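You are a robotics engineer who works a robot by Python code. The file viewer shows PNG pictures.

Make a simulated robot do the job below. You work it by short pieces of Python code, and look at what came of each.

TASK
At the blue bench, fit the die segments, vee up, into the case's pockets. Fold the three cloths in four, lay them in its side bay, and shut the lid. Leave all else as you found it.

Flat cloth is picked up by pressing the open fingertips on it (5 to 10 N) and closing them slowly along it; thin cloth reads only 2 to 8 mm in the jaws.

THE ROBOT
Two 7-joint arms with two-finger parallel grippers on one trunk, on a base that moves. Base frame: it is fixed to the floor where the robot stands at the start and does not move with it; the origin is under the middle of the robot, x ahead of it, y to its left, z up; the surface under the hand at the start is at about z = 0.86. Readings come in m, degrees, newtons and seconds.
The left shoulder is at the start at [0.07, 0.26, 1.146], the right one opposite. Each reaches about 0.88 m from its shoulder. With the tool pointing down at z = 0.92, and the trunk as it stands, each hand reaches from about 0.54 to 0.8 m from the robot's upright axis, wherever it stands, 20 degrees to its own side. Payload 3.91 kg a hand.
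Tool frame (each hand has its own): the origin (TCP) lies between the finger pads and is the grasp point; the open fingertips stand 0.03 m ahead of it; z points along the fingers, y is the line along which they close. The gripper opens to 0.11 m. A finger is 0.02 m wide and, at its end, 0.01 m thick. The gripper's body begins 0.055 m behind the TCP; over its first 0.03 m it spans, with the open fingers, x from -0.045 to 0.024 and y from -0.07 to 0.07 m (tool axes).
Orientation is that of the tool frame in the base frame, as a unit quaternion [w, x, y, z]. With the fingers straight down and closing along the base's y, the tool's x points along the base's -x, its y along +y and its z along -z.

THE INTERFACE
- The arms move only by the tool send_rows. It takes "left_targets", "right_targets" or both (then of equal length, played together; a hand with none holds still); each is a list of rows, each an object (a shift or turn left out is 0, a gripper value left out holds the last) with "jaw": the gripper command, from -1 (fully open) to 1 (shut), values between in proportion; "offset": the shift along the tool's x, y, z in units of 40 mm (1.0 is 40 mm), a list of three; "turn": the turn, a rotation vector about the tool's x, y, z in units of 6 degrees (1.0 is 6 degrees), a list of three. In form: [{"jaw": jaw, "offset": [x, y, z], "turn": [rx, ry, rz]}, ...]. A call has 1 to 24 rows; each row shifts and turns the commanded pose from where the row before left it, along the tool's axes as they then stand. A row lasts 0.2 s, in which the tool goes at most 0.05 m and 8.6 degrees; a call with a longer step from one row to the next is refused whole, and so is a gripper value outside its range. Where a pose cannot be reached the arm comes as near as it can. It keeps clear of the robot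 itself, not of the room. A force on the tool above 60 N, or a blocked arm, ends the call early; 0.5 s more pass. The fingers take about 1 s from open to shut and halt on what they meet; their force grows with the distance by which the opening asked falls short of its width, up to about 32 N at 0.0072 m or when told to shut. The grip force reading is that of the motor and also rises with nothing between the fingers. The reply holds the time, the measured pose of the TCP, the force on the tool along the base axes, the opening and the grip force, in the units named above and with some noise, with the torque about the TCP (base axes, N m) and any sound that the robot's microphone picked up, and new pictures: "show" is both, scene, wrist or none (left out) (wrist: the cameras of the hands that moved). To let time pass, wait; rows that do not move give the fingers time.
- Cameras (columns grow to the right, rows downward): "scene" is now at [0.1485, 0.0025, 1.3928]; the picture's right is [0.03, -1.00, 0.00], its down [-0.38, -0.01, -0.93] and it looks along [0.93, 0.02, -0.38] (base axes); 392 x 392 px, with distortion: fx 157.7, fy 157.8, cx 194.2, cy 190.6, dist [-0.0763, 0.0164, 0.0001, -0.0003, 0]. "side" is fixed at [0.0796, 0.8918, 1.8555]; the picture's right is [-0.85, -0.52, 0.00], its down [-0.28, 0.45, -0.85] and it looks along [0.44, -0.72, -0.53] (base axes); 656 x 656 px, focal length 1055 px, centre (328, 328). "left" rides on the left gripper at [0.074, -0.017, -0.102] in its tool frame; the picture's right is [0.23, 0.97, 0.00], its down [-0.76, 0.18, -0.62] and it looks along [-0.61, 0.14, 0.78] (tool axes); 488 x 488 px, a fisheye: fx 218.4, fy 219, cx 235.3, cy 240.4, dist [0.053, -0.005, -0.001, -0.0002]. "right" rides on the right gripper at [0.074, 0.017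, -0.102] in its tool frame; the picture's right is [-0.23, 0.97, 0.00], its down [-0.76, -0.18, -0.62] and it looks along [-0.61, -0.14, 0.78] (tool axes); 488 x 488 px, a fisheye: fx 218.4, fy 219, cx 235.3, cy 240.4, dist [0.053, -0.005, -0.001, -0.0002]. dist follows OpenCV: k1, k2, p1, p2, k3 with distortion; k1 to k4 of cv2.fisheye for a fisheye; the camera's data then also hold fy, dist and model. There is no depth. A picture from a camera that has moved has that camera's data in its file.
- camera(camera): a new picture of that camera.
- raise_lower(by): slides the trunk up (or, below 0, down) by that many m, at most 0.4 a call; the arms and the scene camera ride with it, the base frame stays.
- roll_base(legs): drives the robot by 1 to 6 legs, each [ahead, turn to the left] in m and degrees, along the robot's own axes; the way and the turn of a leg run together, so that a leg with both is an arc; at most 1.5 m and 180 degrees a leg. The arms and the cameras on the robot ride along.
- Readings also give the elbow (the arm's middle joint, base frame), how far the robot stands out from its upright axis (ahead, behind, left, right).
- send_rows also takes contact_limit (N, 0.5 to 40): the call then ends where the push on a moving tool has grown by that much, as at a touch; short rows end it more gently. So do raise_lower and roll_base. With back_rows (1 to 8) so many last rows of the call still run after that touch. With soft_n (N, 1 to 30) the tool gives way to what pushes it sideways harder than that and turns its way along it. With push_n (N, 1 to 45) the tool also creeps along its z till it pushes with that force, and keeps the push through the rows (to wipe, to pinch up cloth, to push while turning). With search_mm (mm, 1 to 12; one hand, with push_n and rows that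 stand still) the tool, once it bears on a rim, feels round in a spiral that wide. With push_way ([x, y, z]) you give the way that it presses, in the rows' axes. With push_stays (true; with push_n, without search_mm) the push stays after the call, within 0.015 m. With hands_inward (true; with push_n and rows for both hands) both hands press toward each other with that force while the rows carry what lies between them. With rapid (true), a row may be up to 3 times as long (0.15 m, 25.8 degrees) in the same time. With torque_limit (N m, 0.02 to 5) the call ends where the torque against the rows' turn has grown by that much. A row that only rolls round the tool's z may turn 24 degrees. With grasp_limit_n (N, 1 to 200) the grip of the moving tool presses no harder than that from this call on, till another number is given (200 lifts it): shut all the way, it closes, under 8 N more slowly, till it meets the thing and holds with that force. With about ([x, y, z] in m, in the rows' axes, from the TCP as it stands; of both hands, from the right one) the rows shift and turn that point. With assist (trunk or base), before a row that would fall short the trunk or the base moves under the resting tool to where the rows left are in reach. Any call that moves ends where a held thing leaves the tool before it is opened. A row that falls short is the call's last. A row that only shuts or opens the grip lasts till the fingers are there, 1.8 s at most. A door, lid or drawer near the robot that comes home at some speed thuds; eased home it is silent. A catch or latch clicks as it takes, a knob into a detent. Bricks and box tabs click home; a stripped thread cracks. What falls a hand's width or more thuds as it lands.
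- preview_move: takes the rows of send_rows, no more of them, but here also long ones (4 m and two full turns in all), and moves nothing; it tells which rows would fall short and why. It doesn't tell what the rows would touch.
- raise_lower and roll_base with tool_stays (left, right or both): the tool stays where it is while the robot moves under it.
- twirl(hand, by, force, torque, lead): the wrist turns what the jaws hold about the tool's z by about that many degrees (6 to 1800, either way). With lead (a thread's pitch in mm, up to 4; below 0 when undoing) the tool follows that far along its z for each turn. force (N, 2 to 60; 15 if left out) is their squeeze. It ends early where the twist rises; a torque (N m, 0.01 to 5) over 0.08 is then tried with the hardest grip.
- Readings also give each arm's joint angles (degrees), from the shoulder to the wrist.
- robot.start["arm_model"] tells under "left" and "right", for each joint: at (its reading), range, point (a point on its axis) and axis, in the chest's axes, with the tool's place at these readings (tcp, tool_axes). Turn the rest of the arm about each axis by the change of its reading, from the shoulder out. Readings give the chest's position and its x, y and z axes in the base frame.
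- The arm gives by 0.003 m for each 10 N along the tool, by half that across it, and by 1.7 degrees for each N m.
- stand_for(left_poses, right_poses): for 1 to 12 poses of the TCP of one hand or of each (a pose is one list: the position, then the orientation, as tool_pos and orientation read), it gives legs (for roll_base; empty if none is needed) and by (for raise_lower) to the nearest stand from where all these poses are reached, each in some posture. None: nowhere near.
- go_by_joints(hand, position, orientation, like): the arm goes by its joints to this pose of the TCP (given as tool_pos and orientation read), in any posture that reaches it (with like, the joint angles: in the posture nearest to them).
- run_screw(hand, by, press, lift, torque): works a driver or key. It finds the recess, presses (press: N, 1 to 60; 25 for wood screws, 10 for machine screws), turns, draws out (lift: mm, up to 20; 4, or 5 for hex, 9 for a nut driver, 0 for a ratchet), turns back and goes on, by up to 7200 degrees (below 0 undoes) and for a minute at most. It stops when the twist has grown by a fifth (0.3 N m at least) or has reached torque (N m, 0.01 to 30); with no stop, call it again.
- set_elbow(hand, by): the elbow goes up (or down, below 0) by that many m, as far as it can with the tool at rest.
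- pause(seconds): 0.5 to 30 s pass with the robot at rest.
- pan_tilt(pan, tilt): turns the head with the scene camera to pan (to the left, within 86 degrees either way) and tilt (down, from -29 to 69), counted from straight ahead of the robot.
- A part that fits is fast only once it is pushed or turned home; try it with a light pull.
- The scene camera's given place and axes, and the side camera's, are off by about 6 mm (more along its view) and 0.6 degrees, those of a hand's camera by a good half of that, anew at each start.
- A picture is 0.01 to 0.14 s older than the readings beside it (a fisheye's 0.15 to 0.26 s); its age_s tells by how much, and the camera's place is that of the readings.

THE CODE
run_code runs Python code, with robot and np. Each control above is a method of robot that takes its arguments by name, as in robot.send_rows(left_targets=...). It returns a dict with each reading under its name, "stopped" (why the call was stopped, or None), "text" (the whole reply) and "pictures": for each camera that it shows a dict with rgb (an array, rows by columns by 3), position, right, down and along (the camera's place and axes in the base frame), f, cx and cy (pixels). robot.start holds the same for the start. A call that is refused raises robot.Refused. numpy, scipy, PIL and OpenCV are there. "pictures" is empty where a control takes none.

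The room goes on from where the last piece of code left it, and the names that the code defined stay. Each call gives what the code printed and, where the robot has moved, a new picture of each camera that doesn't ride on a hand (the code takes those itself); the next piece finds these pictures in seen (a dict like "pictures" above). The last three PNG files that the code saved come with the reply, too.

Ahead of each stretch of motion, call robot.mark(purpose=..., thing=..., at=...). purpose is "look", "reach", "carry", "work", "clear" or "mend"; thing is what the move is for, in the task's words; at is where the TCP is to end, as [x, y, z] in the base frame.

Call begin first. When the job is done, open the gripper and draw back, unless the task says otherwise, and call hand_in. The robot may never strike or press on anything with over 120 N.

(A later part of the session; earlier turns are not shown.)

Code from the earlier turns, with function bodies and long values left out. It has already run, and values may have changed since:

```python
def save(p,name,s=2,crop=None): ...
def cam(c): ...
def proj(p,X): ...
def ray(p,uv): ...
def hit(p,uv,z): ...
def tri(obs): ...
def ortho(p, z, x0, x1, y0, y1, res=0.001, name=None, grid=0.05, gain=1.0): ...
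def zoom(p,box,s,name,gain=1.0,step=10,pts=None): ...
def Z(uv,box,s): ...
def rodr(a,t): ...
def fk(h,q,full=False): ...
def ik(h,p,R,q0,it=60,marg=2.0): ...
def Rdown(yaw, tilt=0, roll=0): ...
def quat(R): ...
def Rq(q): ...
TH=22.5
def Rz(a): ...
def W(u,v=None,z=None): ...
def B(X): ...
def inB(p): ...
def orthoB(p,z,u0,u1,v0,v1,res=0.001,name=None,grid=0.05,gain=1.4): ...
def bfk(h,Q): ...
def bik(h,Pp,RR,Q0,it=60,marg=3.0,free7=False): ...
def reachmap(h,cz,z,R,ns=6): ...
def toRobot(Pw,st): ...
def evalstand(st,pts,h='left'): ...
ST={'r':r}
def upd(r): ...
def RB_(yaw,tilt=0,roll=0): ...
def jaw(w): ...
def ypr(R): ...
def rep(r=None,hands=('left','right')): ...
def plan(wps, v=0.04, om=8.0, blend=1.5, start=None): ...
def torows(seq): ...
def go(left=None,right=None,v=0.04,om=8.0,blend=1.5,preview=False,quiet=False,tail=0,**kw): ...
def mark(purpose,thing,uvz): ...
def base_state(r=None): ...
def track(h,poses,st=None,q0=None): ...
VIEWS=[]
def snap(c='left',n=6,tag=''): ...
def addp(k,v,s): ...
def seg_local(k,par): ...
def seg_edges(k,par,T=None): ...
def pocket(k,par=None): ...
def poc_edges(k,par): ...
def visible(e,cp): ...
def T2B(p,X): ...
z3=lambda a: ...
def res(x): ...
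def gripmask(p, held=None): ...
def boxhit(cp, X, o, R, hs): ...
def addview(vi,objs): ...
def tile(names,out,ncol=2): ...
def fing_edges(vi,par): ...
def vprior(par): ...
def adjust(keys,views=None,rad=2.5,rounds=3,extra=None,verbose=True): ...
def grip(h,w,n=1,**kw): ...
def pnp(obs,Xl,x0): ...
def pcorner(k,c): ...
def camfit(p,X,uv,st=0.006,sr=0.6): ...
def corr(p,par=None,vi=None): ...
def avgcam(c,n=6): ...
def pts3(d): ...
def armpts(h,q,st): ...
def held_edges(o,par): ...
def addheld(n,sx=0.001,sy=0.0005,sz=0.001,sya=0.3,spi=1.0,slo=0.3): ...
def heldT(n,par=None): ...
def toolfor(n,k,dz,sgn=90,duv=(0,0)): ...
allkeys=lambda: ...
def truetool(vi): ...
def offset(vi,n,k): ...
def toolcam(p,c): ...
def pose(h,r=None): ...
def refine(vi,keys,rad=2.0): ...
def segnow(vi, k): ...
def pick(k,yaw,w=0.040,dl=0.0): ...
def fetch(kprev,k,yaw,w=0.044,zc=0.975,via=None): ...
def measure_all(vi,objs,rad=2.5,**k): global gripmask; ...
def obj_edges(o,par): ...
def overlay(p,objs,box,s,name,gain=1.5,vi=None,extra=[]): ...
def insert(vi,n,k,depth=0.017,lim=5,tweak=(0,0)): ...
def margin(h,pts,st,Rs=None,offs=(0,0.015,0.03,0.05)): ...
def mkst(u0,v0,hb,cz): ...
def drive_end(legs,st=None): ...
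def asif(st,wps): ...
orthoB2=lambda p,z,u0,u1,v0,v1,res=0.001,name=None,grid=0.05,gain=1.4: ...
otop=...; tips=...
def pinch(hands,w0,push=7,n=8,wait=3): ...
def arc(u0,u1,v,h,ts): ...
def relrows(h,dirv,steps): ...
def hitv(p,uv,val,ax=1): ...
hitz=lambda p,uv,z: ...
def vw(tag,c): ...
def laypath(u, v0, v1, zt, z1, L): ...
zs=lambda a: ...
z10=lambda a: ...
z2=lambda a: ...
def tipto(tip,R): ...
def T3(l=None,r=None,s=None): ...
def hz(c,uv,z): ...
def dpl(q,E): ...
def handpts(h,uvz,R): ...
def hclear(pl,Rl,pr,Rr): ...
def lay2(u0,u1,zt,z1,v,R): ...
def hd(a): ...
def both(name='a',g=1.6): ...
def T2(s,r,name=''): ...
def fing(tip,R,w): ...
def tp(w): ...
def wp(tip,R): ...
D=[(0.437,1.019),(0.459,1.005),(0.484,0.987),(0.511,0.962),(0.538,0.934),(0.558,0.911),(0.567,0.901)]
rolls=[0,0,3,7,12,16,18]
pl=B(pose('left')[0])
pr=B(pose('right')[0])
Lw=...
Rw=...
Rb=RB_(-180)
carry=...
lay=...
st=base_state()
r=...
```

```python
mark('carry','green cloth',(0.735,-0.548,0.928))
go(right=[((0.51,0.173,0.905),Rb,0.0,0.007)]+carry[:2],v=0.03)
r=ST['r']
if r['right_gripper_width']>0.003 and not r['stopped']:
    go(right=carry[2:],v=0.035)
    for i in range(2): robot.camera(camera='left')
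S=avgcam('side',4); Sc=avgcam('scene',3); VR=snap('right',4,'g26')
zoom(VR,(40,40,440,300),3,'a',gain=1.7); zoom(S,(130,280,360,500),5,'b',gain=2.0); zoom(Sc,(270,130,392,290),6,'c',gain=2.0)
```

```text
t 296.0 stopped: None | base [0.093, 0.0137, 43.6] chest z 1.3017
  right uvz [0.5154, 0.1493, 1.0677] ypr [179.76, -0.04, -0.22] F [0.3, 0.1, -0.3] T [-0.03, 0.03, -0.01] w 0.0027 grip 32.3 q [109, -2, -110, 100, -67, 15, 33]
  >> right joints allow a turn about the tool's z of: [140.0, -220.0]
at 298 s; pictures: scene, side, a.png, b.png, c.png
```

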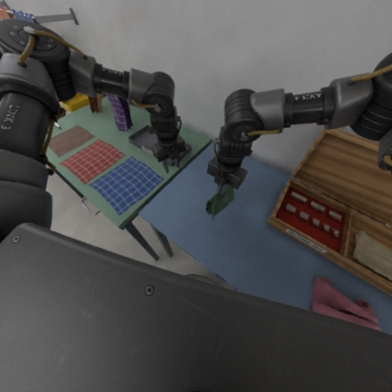

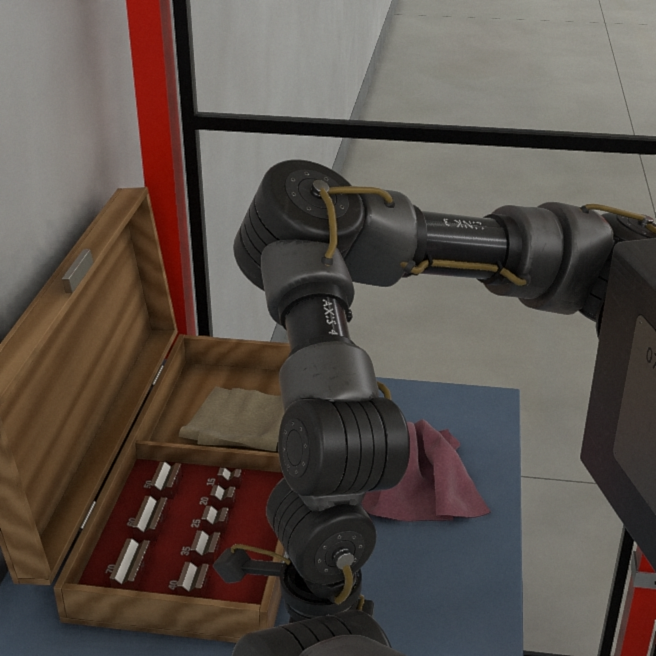

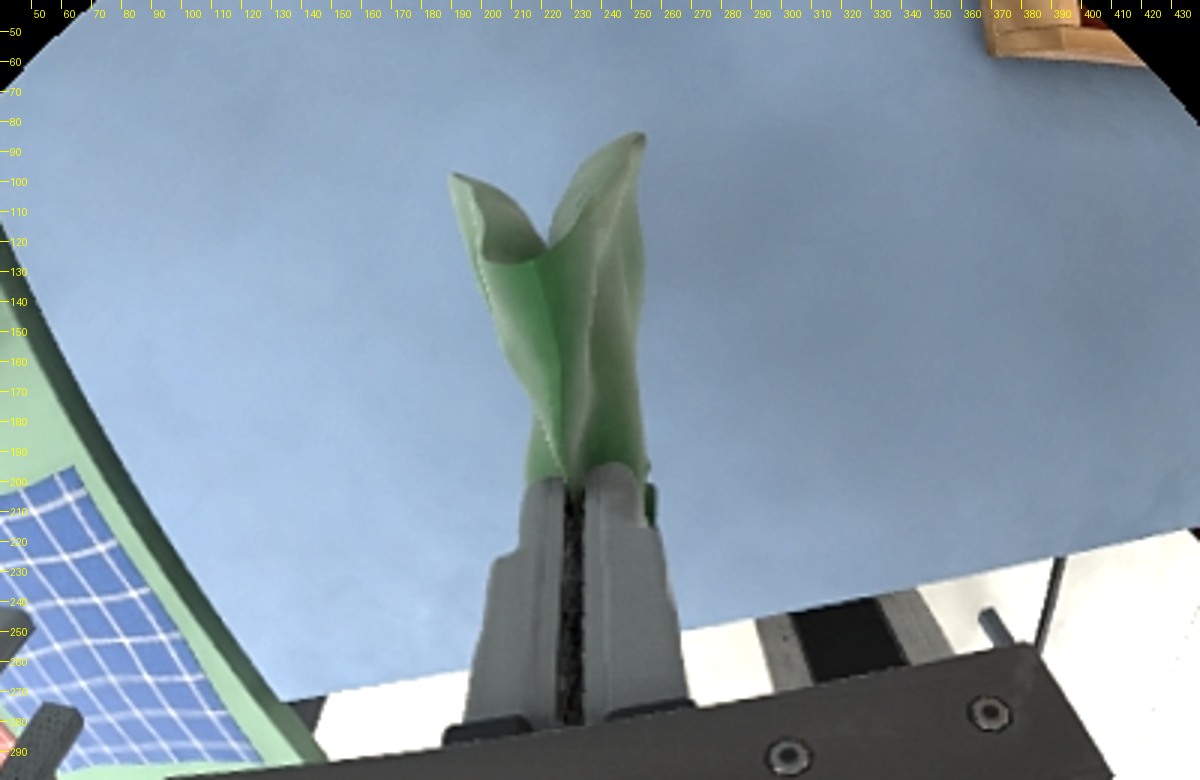

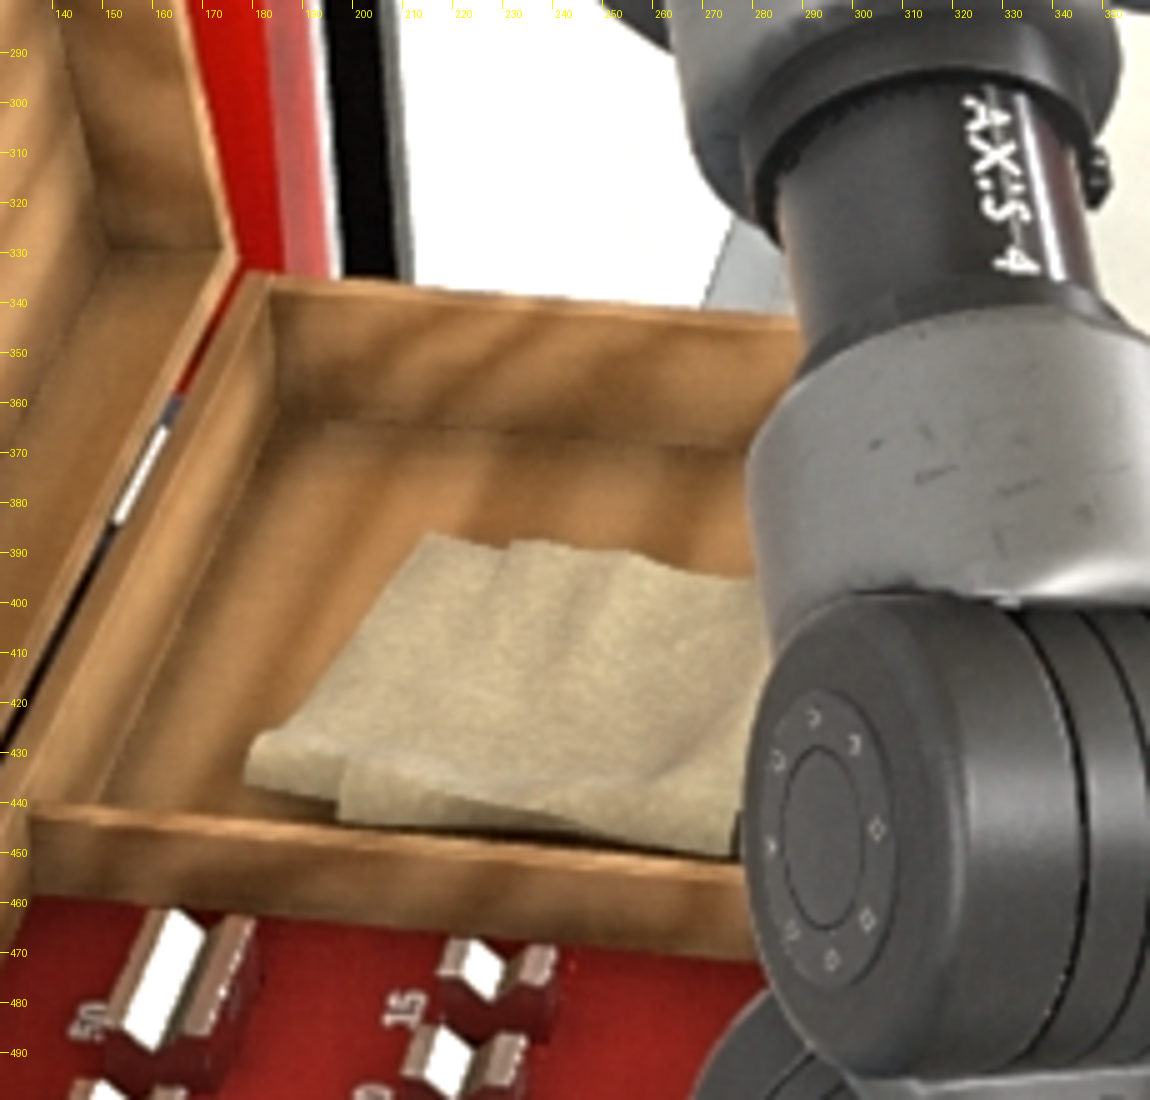

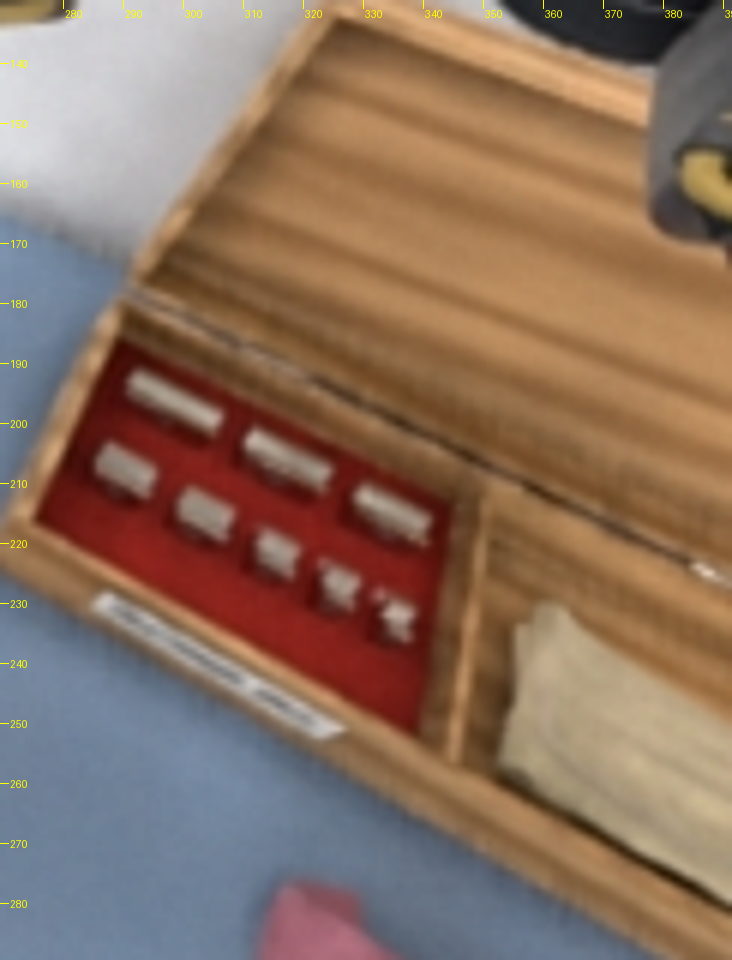

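```python
VL=snap('left',5,'g26'); Sc=avgcam('scene',6)
zoom(Sc,(190,165,260,235),12,'a',gain=2.2); zoom(VL,(180,200,380,310),6,'b',gain=2.2); zoom(VR,(170,70,280,230),7,'c',gain=1.9)
```

```text
at 298 s; pictures: a.png, b.png, c.png
```

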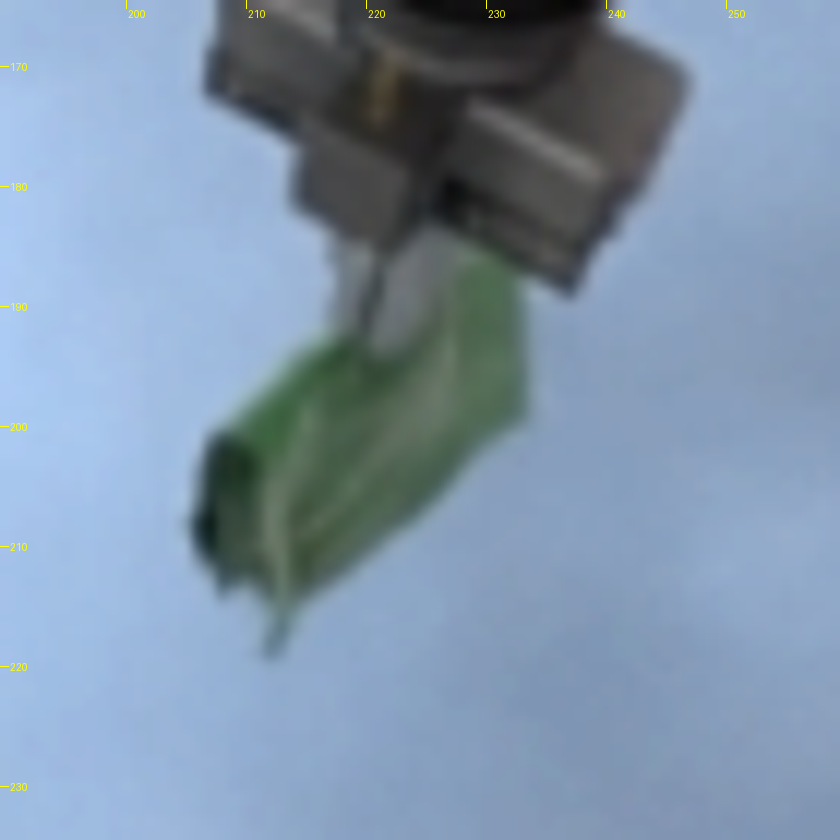

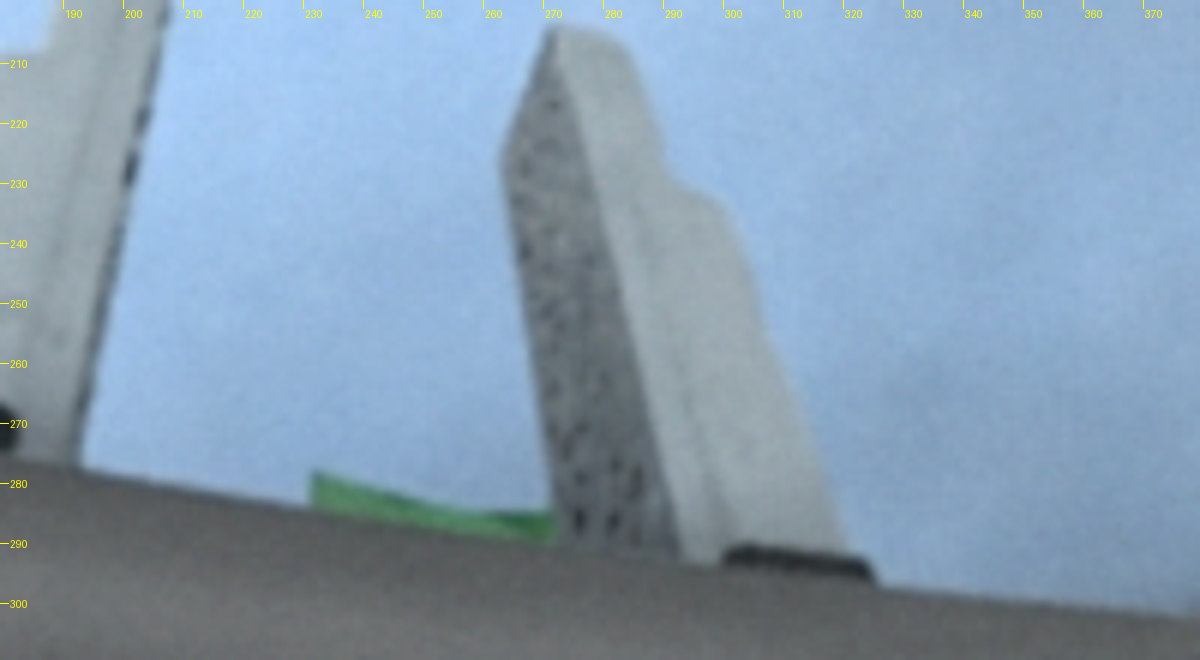

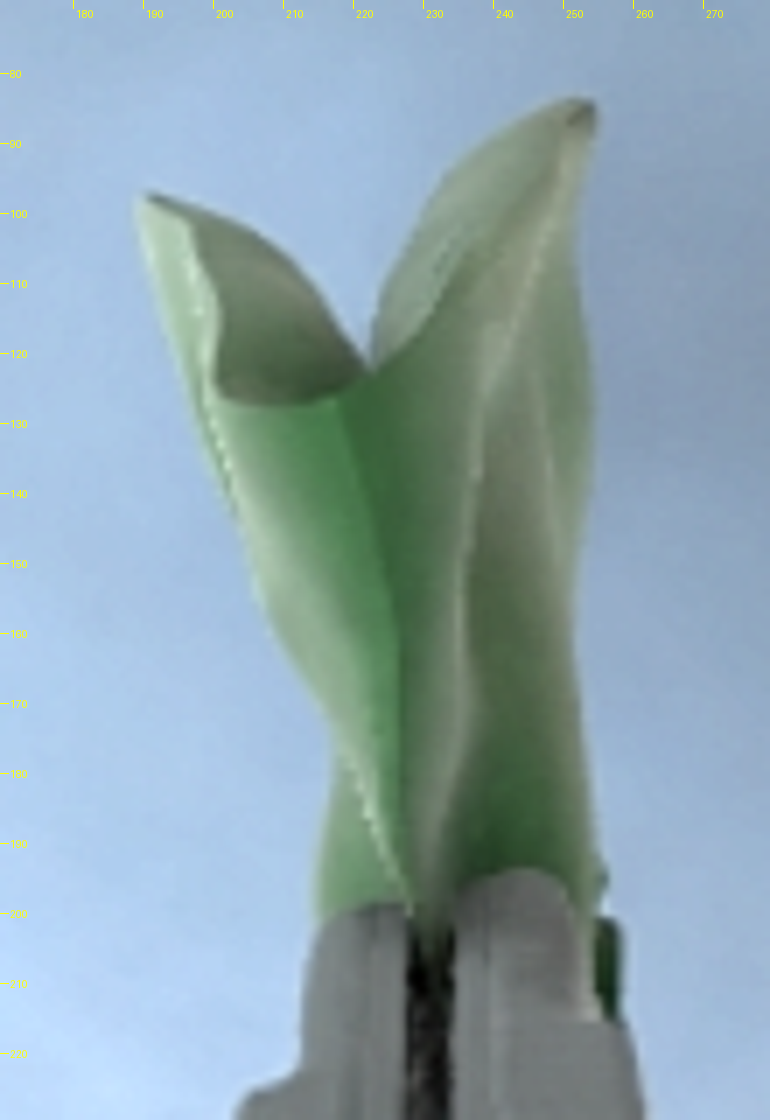

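```python
go(right=carry[2:],v=0.035)
for i in range(2): robot.camera(camera='left')
S=avgcam('side',4); VR=snap('right',4,'g27')
zoom(VR,(40,20,440,300),3,'a',gain=1.7); zoom(S,(130,250,360,500),5,'b',gain=2.0)
```

```text
t 302.1 stopped: None | base [0.093, 0.0137, 43.6] chest z 1.3017
  right uvz [0.7384, -0.393, 1.0833] ypr [-179.65, 0.31, -0.18] F [0.4, -0.6, -0.5] T [0.08, 0.05, -0.02] w 0.0027 grip 32.3 q [124, 64, -135, 87, -78, 15, -50]
  >> right joints allow a turn about the tool's z of: [220.0, -120.0]
at 304 s; pictures: scene, side, a.png, b.png
```

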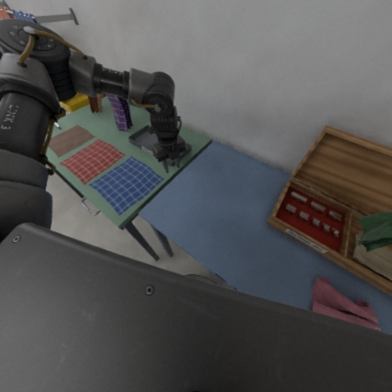

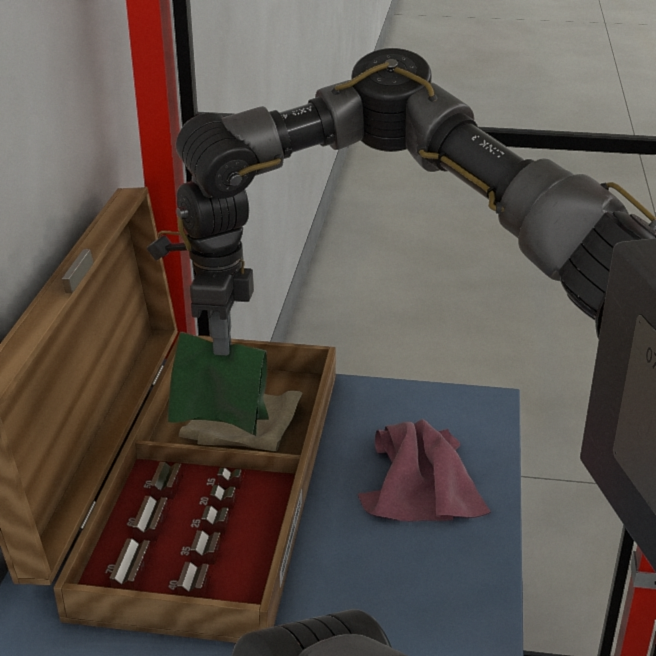

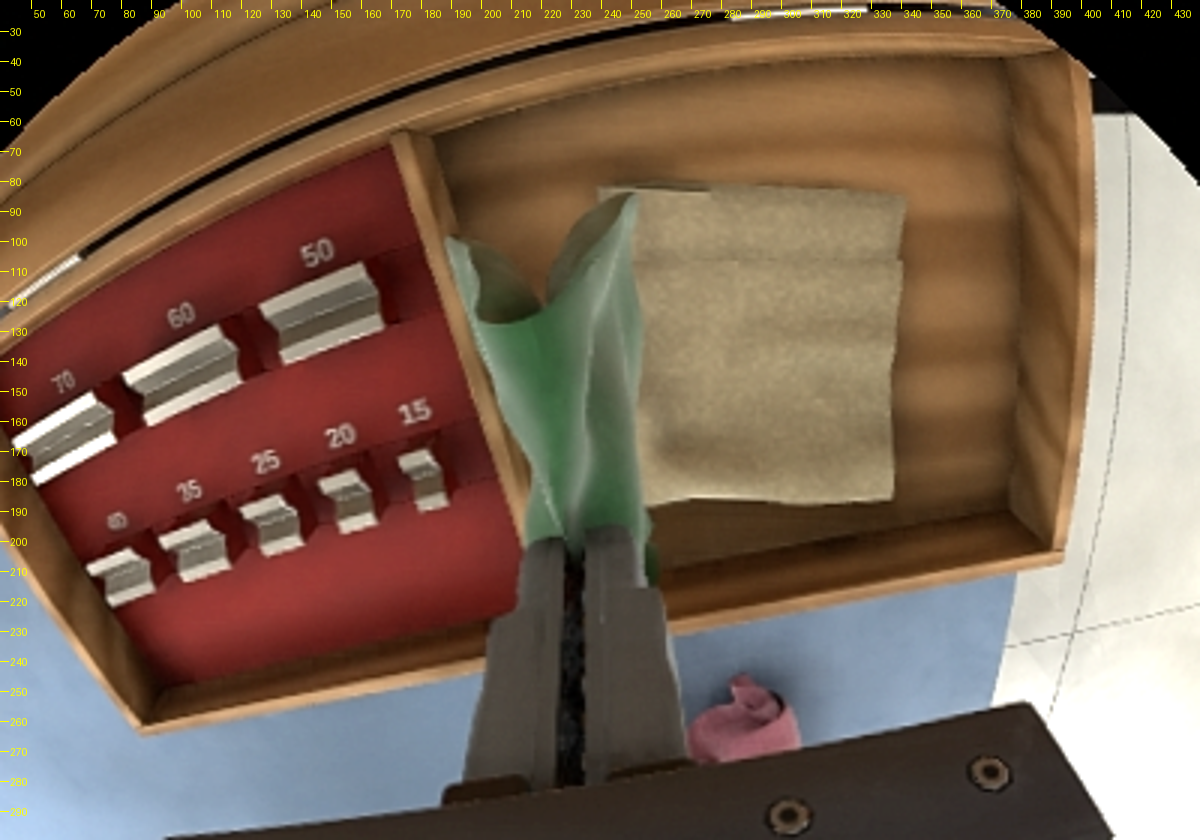

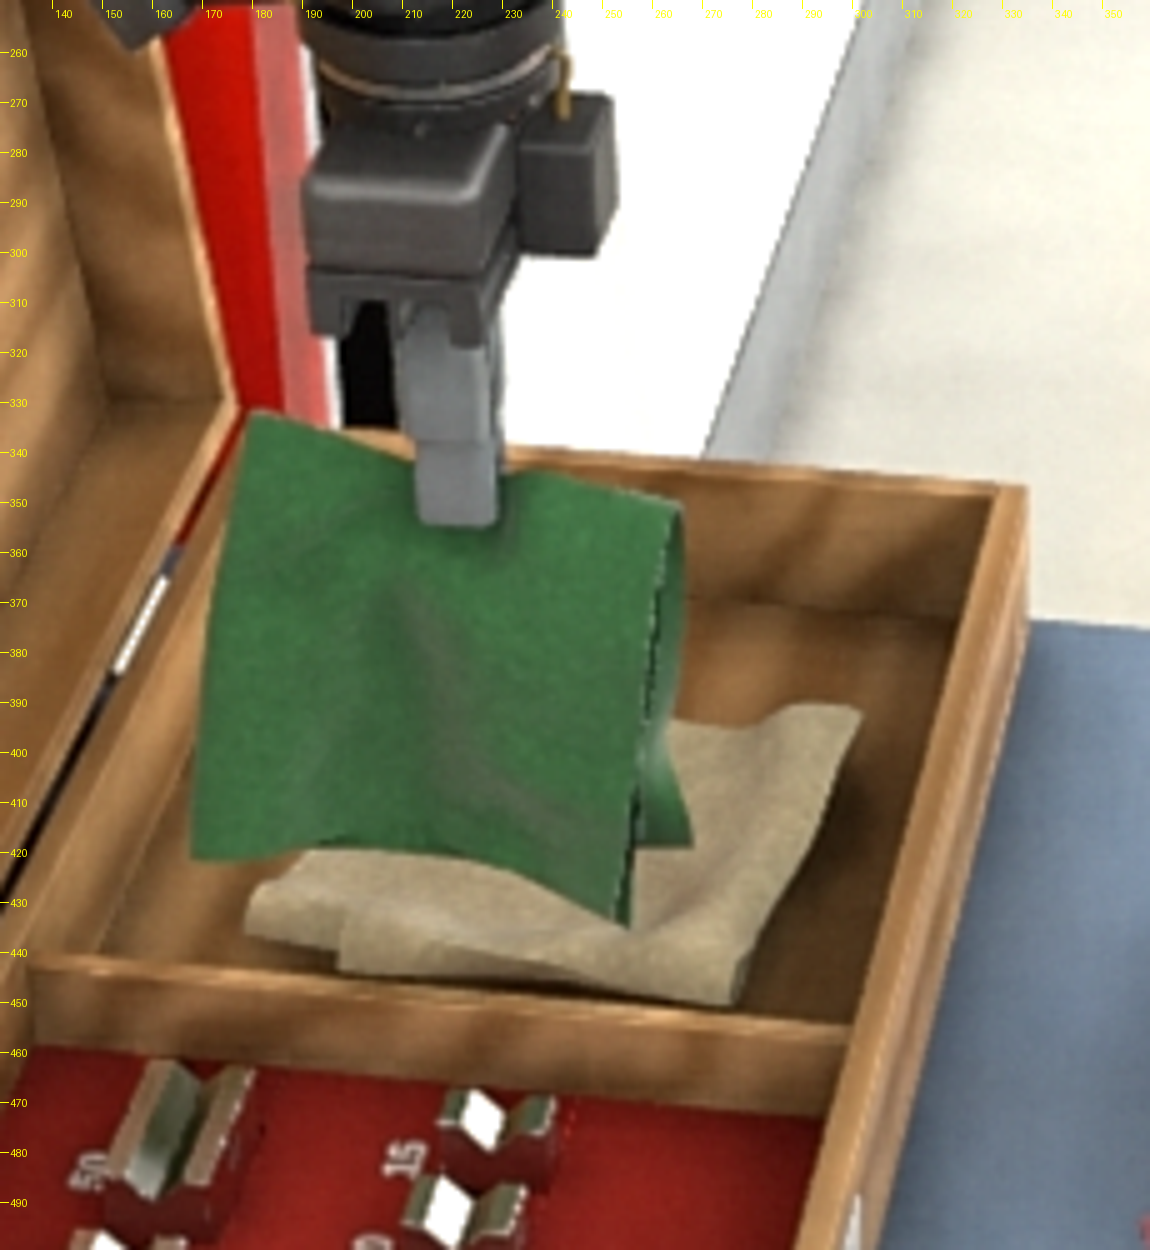

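```python
u=0.738
lay=[((u,-0.394,1.058),Rb),((u,-0.412,1.044),Rb),((u,-0.437,1.029),Rb),((u,-0.465,1.007),Rb),((u,-0.495,0.979),Rb),((u,-0.522,0.951),Rb),((u,-0.537,0.934),Rb)]
r=go(right=lay,preview=True)
if 'every row' in r['text']:
    mark('carry','green cloth',lay[-1][0])
    go(right=lay,v=0.018)
    S=avgcam('side',4); VR=snap('right',4,'g28')
    zoom(VR,(20,20,440,300),3,'a',gain=1.7); zoom(S,(130,280,360,500),5,'b',gain=2.0)
```

```text
7 rows; every row is in reach
t 307.2 stopped: None | base [0.093, 0.0137, 43.6] chest z 1.3
  right uvz [0.7376, -0.5354, 0.9349] ypr [179.87, -0.25, -0.07] F [0.1, -0.4, 0.0] T [0.08, 0.01, -0.01] w 0.0027 grip 32.2 q [93, 71, -122, 61, -64, 14, -75]
  >> right joints allow a turn about the tool's z of: [260.0, -100.0]
at 307 s; pictures: scene, side, a.png, b.png
```

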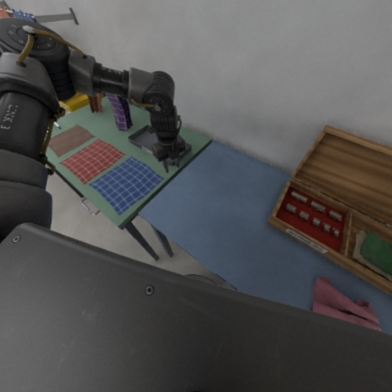

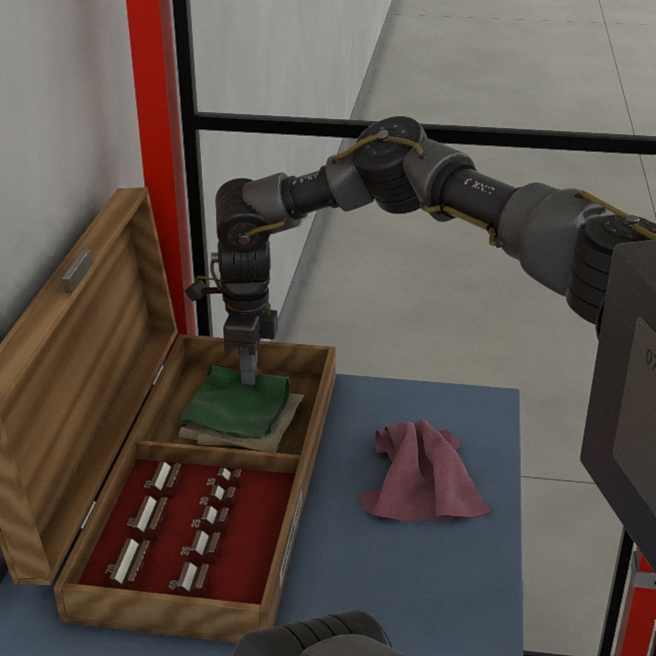

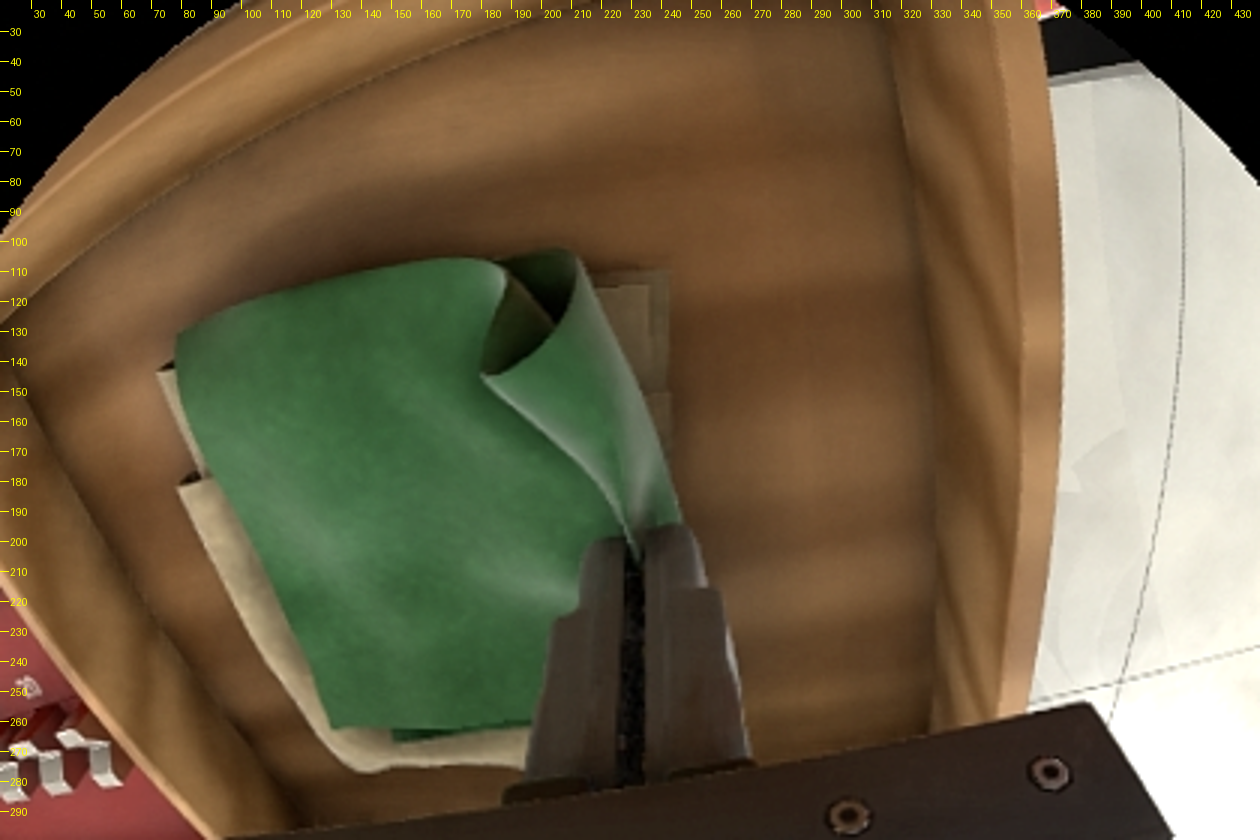

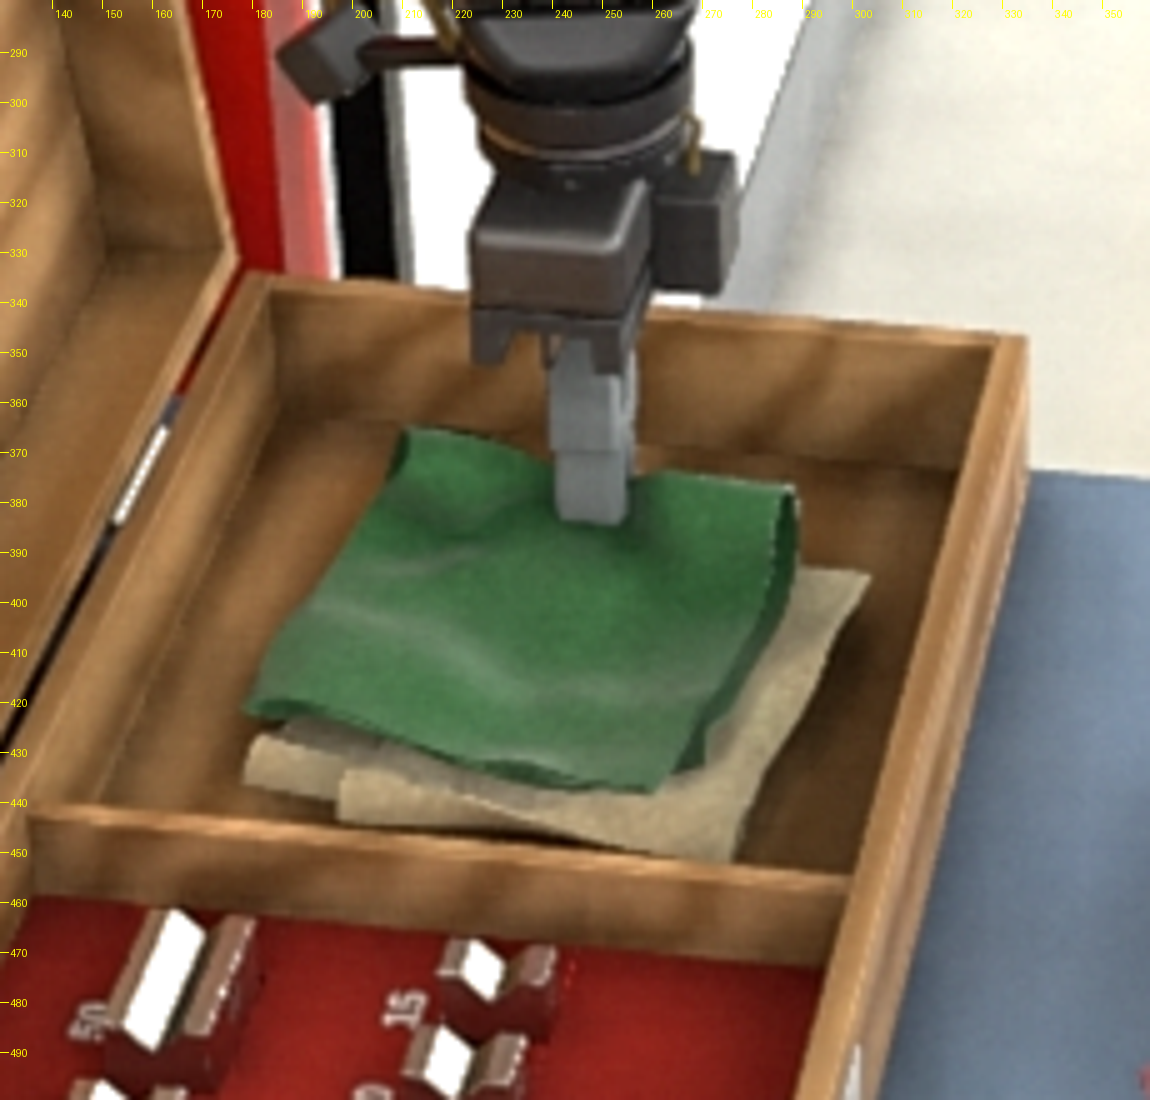

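```python
Rt=RB_(-180,0,-15)
a=tipto((u,-0.553,0.893),Rt)
w=[(a,Rt,None,0.008),(a+[0,-0.001,0.001],None,0.022,0.0008),(a+[0,-0.01,0.005],None,0.032,0.006),(a+[0,-0.019,0.016],None,None,0.008),(a+[0,-0.02,0.05],RB_(-180,0,-8),None,0.018),((0.72,-0.55,1.04),Rb,None,0.03)]
r=go(right=w,preview=True)
for q,e in track('right',[(W(x[0]),x[1] if x[1] is not None else Rt) for x in w]): print(q.round(0),{k:v.round(2) for k,v in armpts('right',q,base_state()).items()})
if 'every row' in r['text']:
    mark('clear','green cloth',w[-1][0])
    go(right=w,om=5)
    S=avgcam('side',4); VR=snap('right',4,'g29')
    zoom(VR,(20,20,440,300),3,'a',gain=1.7); zoom(S,(130,280,360,500),5,'b',gain=2.0)
```

```text
15 rows; every row is in reach
[  83.   66. -125.   38.  -58.   44.  -87.] {'elbow': array([ 0.53, -0.49,  1.26]), 'j5': array([ 0.74, -0.57,  1.17]), 'wrist': array([ 0.74, -0.61,  1.11]), 'cam': array([ 0.81, -0.6 ,  1.02])}
[  83.   66. -126.   38.  -58.   45.  -87.] {'elbow': array([ 0.53, -0.49,  1.26]), 'j5': array([ 0.74, -0.57,  1.17]), 'wrist': array([ 0.74, -0.61,  1.11]), 'cam': array([ 0.81, -0.6 ,  1.02])}
[  83.   65. -128.   35.  -58.   48.  -88.] {'elbow': array([ 0.54, -0.49,  1.26]), 'j5': array([ 0.74, -0.58,  1.18]), 'wrist': array([ 0.74, -0.62,  1.11]), 'cam': array([ 0.81, -0.61,  1.02])}
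[  85.   65. -131.   32.  -59.   51.  -90.] {'elbow': array([ 0.54, -0.49,  1.26]), 'j5': array([ 0.74, -0.58,  1.18]), 'wrist': array([ 0.74, -0.63,  1.12]), 'cam': array([ 0.81, -0.62,  1.03])}
[  95.   69. -127.   42.  -69.   33.  -91.] {'elbow': array([ 0.52, -0.51,  1.3 ]), 'j5': array([ 0.74, -0.57,  1.23]), 'wrist': array([ 0.74, -0.61,  1.16]), 'cam': array([ 0.81, -0.61,  1.07])}
[ 118.   76. -130.   67.  -81.   11.  -80.] {'elbow': array([ 0.49, -0.54,  1.34]), 'j5': array([ 0.72, -0.54,  1.31]), 'wrist': array([ 0.72, -0.55,  1.23]), 'cam': array([ 0.79, -0.57,  1.14])}
t 310.8 stopped: None | base [0.093, 0.0137, 43.6] chest z 1.3
  right uvz [0.7211, -0.5495, 1.041] ypr [179.76, -0.07, -0.34] F [-0.1, 0.1, -0.1] T [0.0, 0.0, -0.01] w 0.0316 grip 0.0 q [113, 76, -123, 65, -83, 9, -81]
  >> right joints allow a turn about the tool's z of: [250.0, -90.0]
at 311 s; pictures: scene, side, a.png, b.png
```

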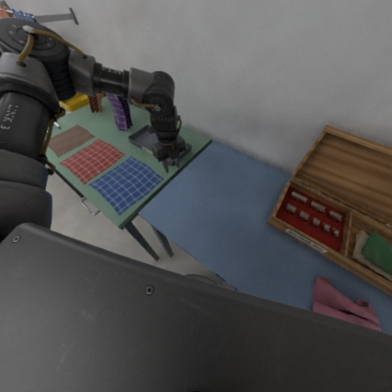

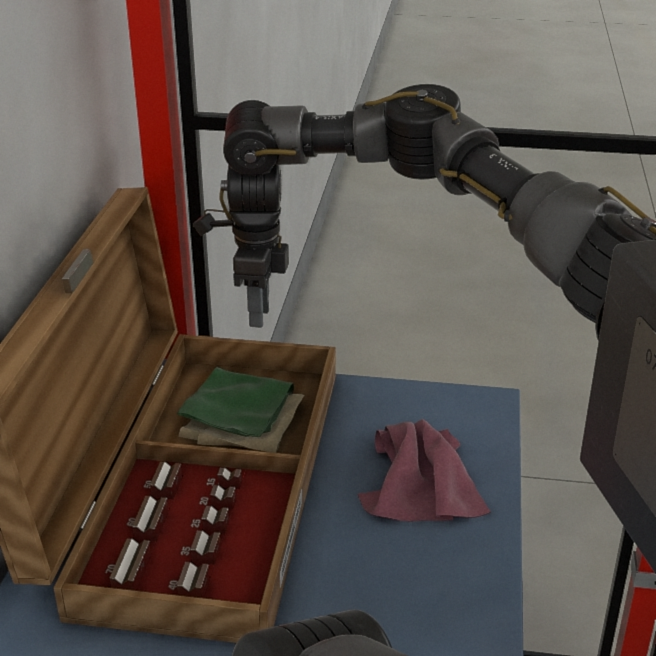

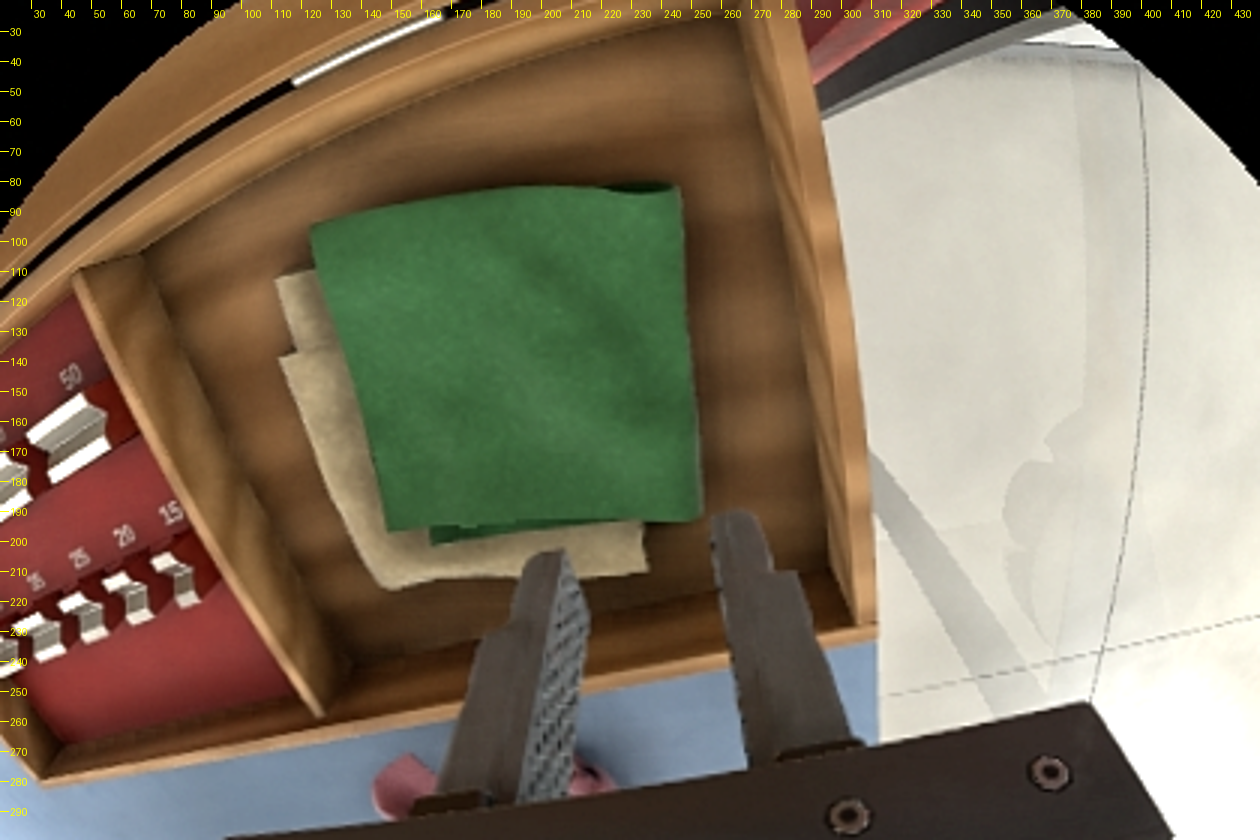

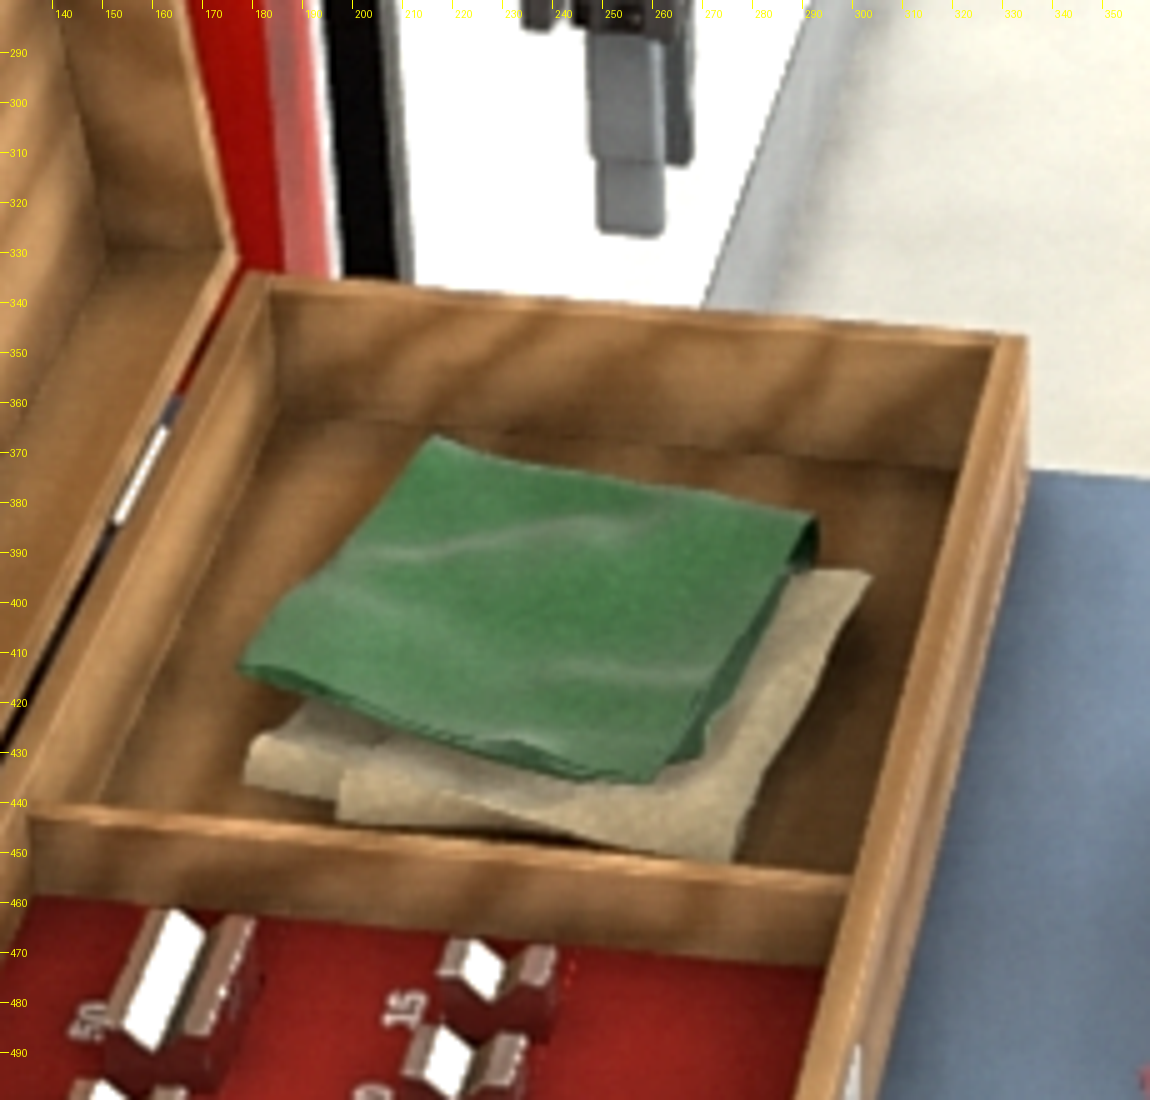

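```python
S=avgcam('side',8)
zoom(S,(345,405,505,535),8,'a',gain=2.2)
print([ (v['tag'],v['cam']) for v in VIEWS if 'pink' in v['tag']])
bs0=base_state(); b0=B([bs0[0],bs0[1],0]); print(b0,bs0[2]-TH)
K1=np.array([0.543,-0.341,0.892]); K2=np.array([0.36,-0.335,0.892])
for hb in (-20,-25,-30,-35):
    st=mkst(b0[0],b0[1],hb,1.3)
    G,ok,Q=margin('left',[K1+[-0.012,-0.002,0],K1+[-0.012,0,0.08]],st); print(hb,'L',G.round(3)[0],ok,Q[0].round(0))
    G,ok,Q=margin('right',[K2+[0.015,-0.005,0],K2+[0.015,0,0.08],K2+[0.03,0,0.3]],st); print('   R',G.round(3)[0],ok,Q[0].round(0),[armpts('right',q,st)['elbow'].round(2) for q in Q])
for tag in ('g1','g3','g15'):
    pass
```

```text
[('pink pass', 'right')]
[ 0.09171019 -0.02683897  0.        ] 21.23993107448674
-20 L [ 0.521 -0.147 -0.408] [0 0] [ 72. -20. -89.  45. -77. -16. 152.]
   R [ 0.373 -0.197 -0.408] [4 4 4] [  86.   26. -120.  124.  -64.  -20.  184.] [array([ 0.35, -0.55,  1.26]), array([ 0.35, -0.55,  1.33]), array([ 0.27, -0.54,  1.5 ])]
-25 L [ 0.532 -0.101 -0.408] [0 1] [ 73. -20. -91.  39. -79. -14. 147.]
   R [ 0.389 -0.164 -0.408] [4 4 4] [  86.   21. -118.  119.  -65.  -18.  185.] [array([ 0.32, -0.55,  1.26]), array([ 0.33, -0.54,  1.33]), array([ 0.26, -0.53,  1.5 ])]
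-30 L [ 0.539 -0.054 -0.408] [2 3] [  82.  -15. -113.   54.  -68.    6.  161.]
   R [ 0.402 -0.13  -0.408] [4 4 4] [  85.   16. -116.  114.  -66.  -15.  186.] [array([ 0.3 , -0.54,  1.26]), array([ 0.3 , -0.54,  1.33]), array([ 0.24, -0.52,  1.5 ])]
-35 L [ 0.541 -0.007 -0.408] [4 4] [  83.   -7. -112.   64.  -68.    3.  163.]
   R [ 0.412 -0.094 -0.408] [4 4 4] [  85.   11. -115.  109.  -67.  -13.  186.] [array([ 0.28, -0.53,  1.25]), array([ 0.28, -0.53,  1.32]), array([ 0.23, -0.51,  1.5 ])]
at 311 s; pictures: a.png
```

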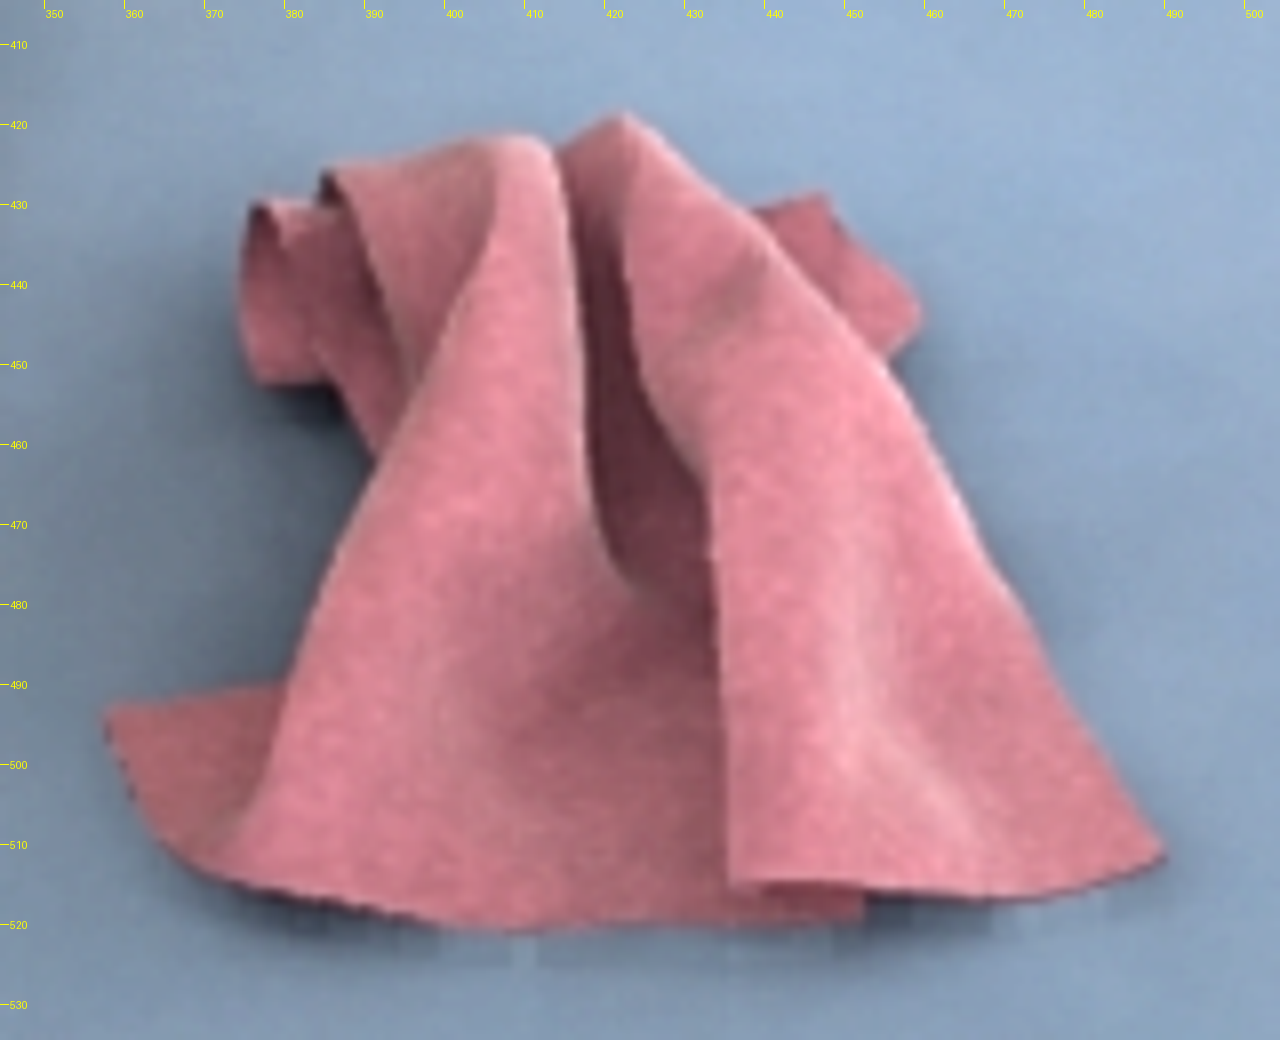

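```python
otop(S,0.864,(0.455,-0.39),0.13,'t1',res=0.0003,gain=2.0)
otop(vw('pink pass','right'),0.864,(0.455,-0.39),0.13,'t2',res=0.0003,gain=1.8)
otop(vw('g0','right'),0.864,(0.455,-0.39),0.13,'t3',res=0.0003,gain=1.8)
otop(vw('g7','left'),0.864,(0.455,-0.39),0.13,'t4',res=0.0003,gain=1.8)
tile(['t1','t2'],'a'); tile(['t3','t4'],'b')
```

```text
at 311 s; pictures: a.png, b.png
```

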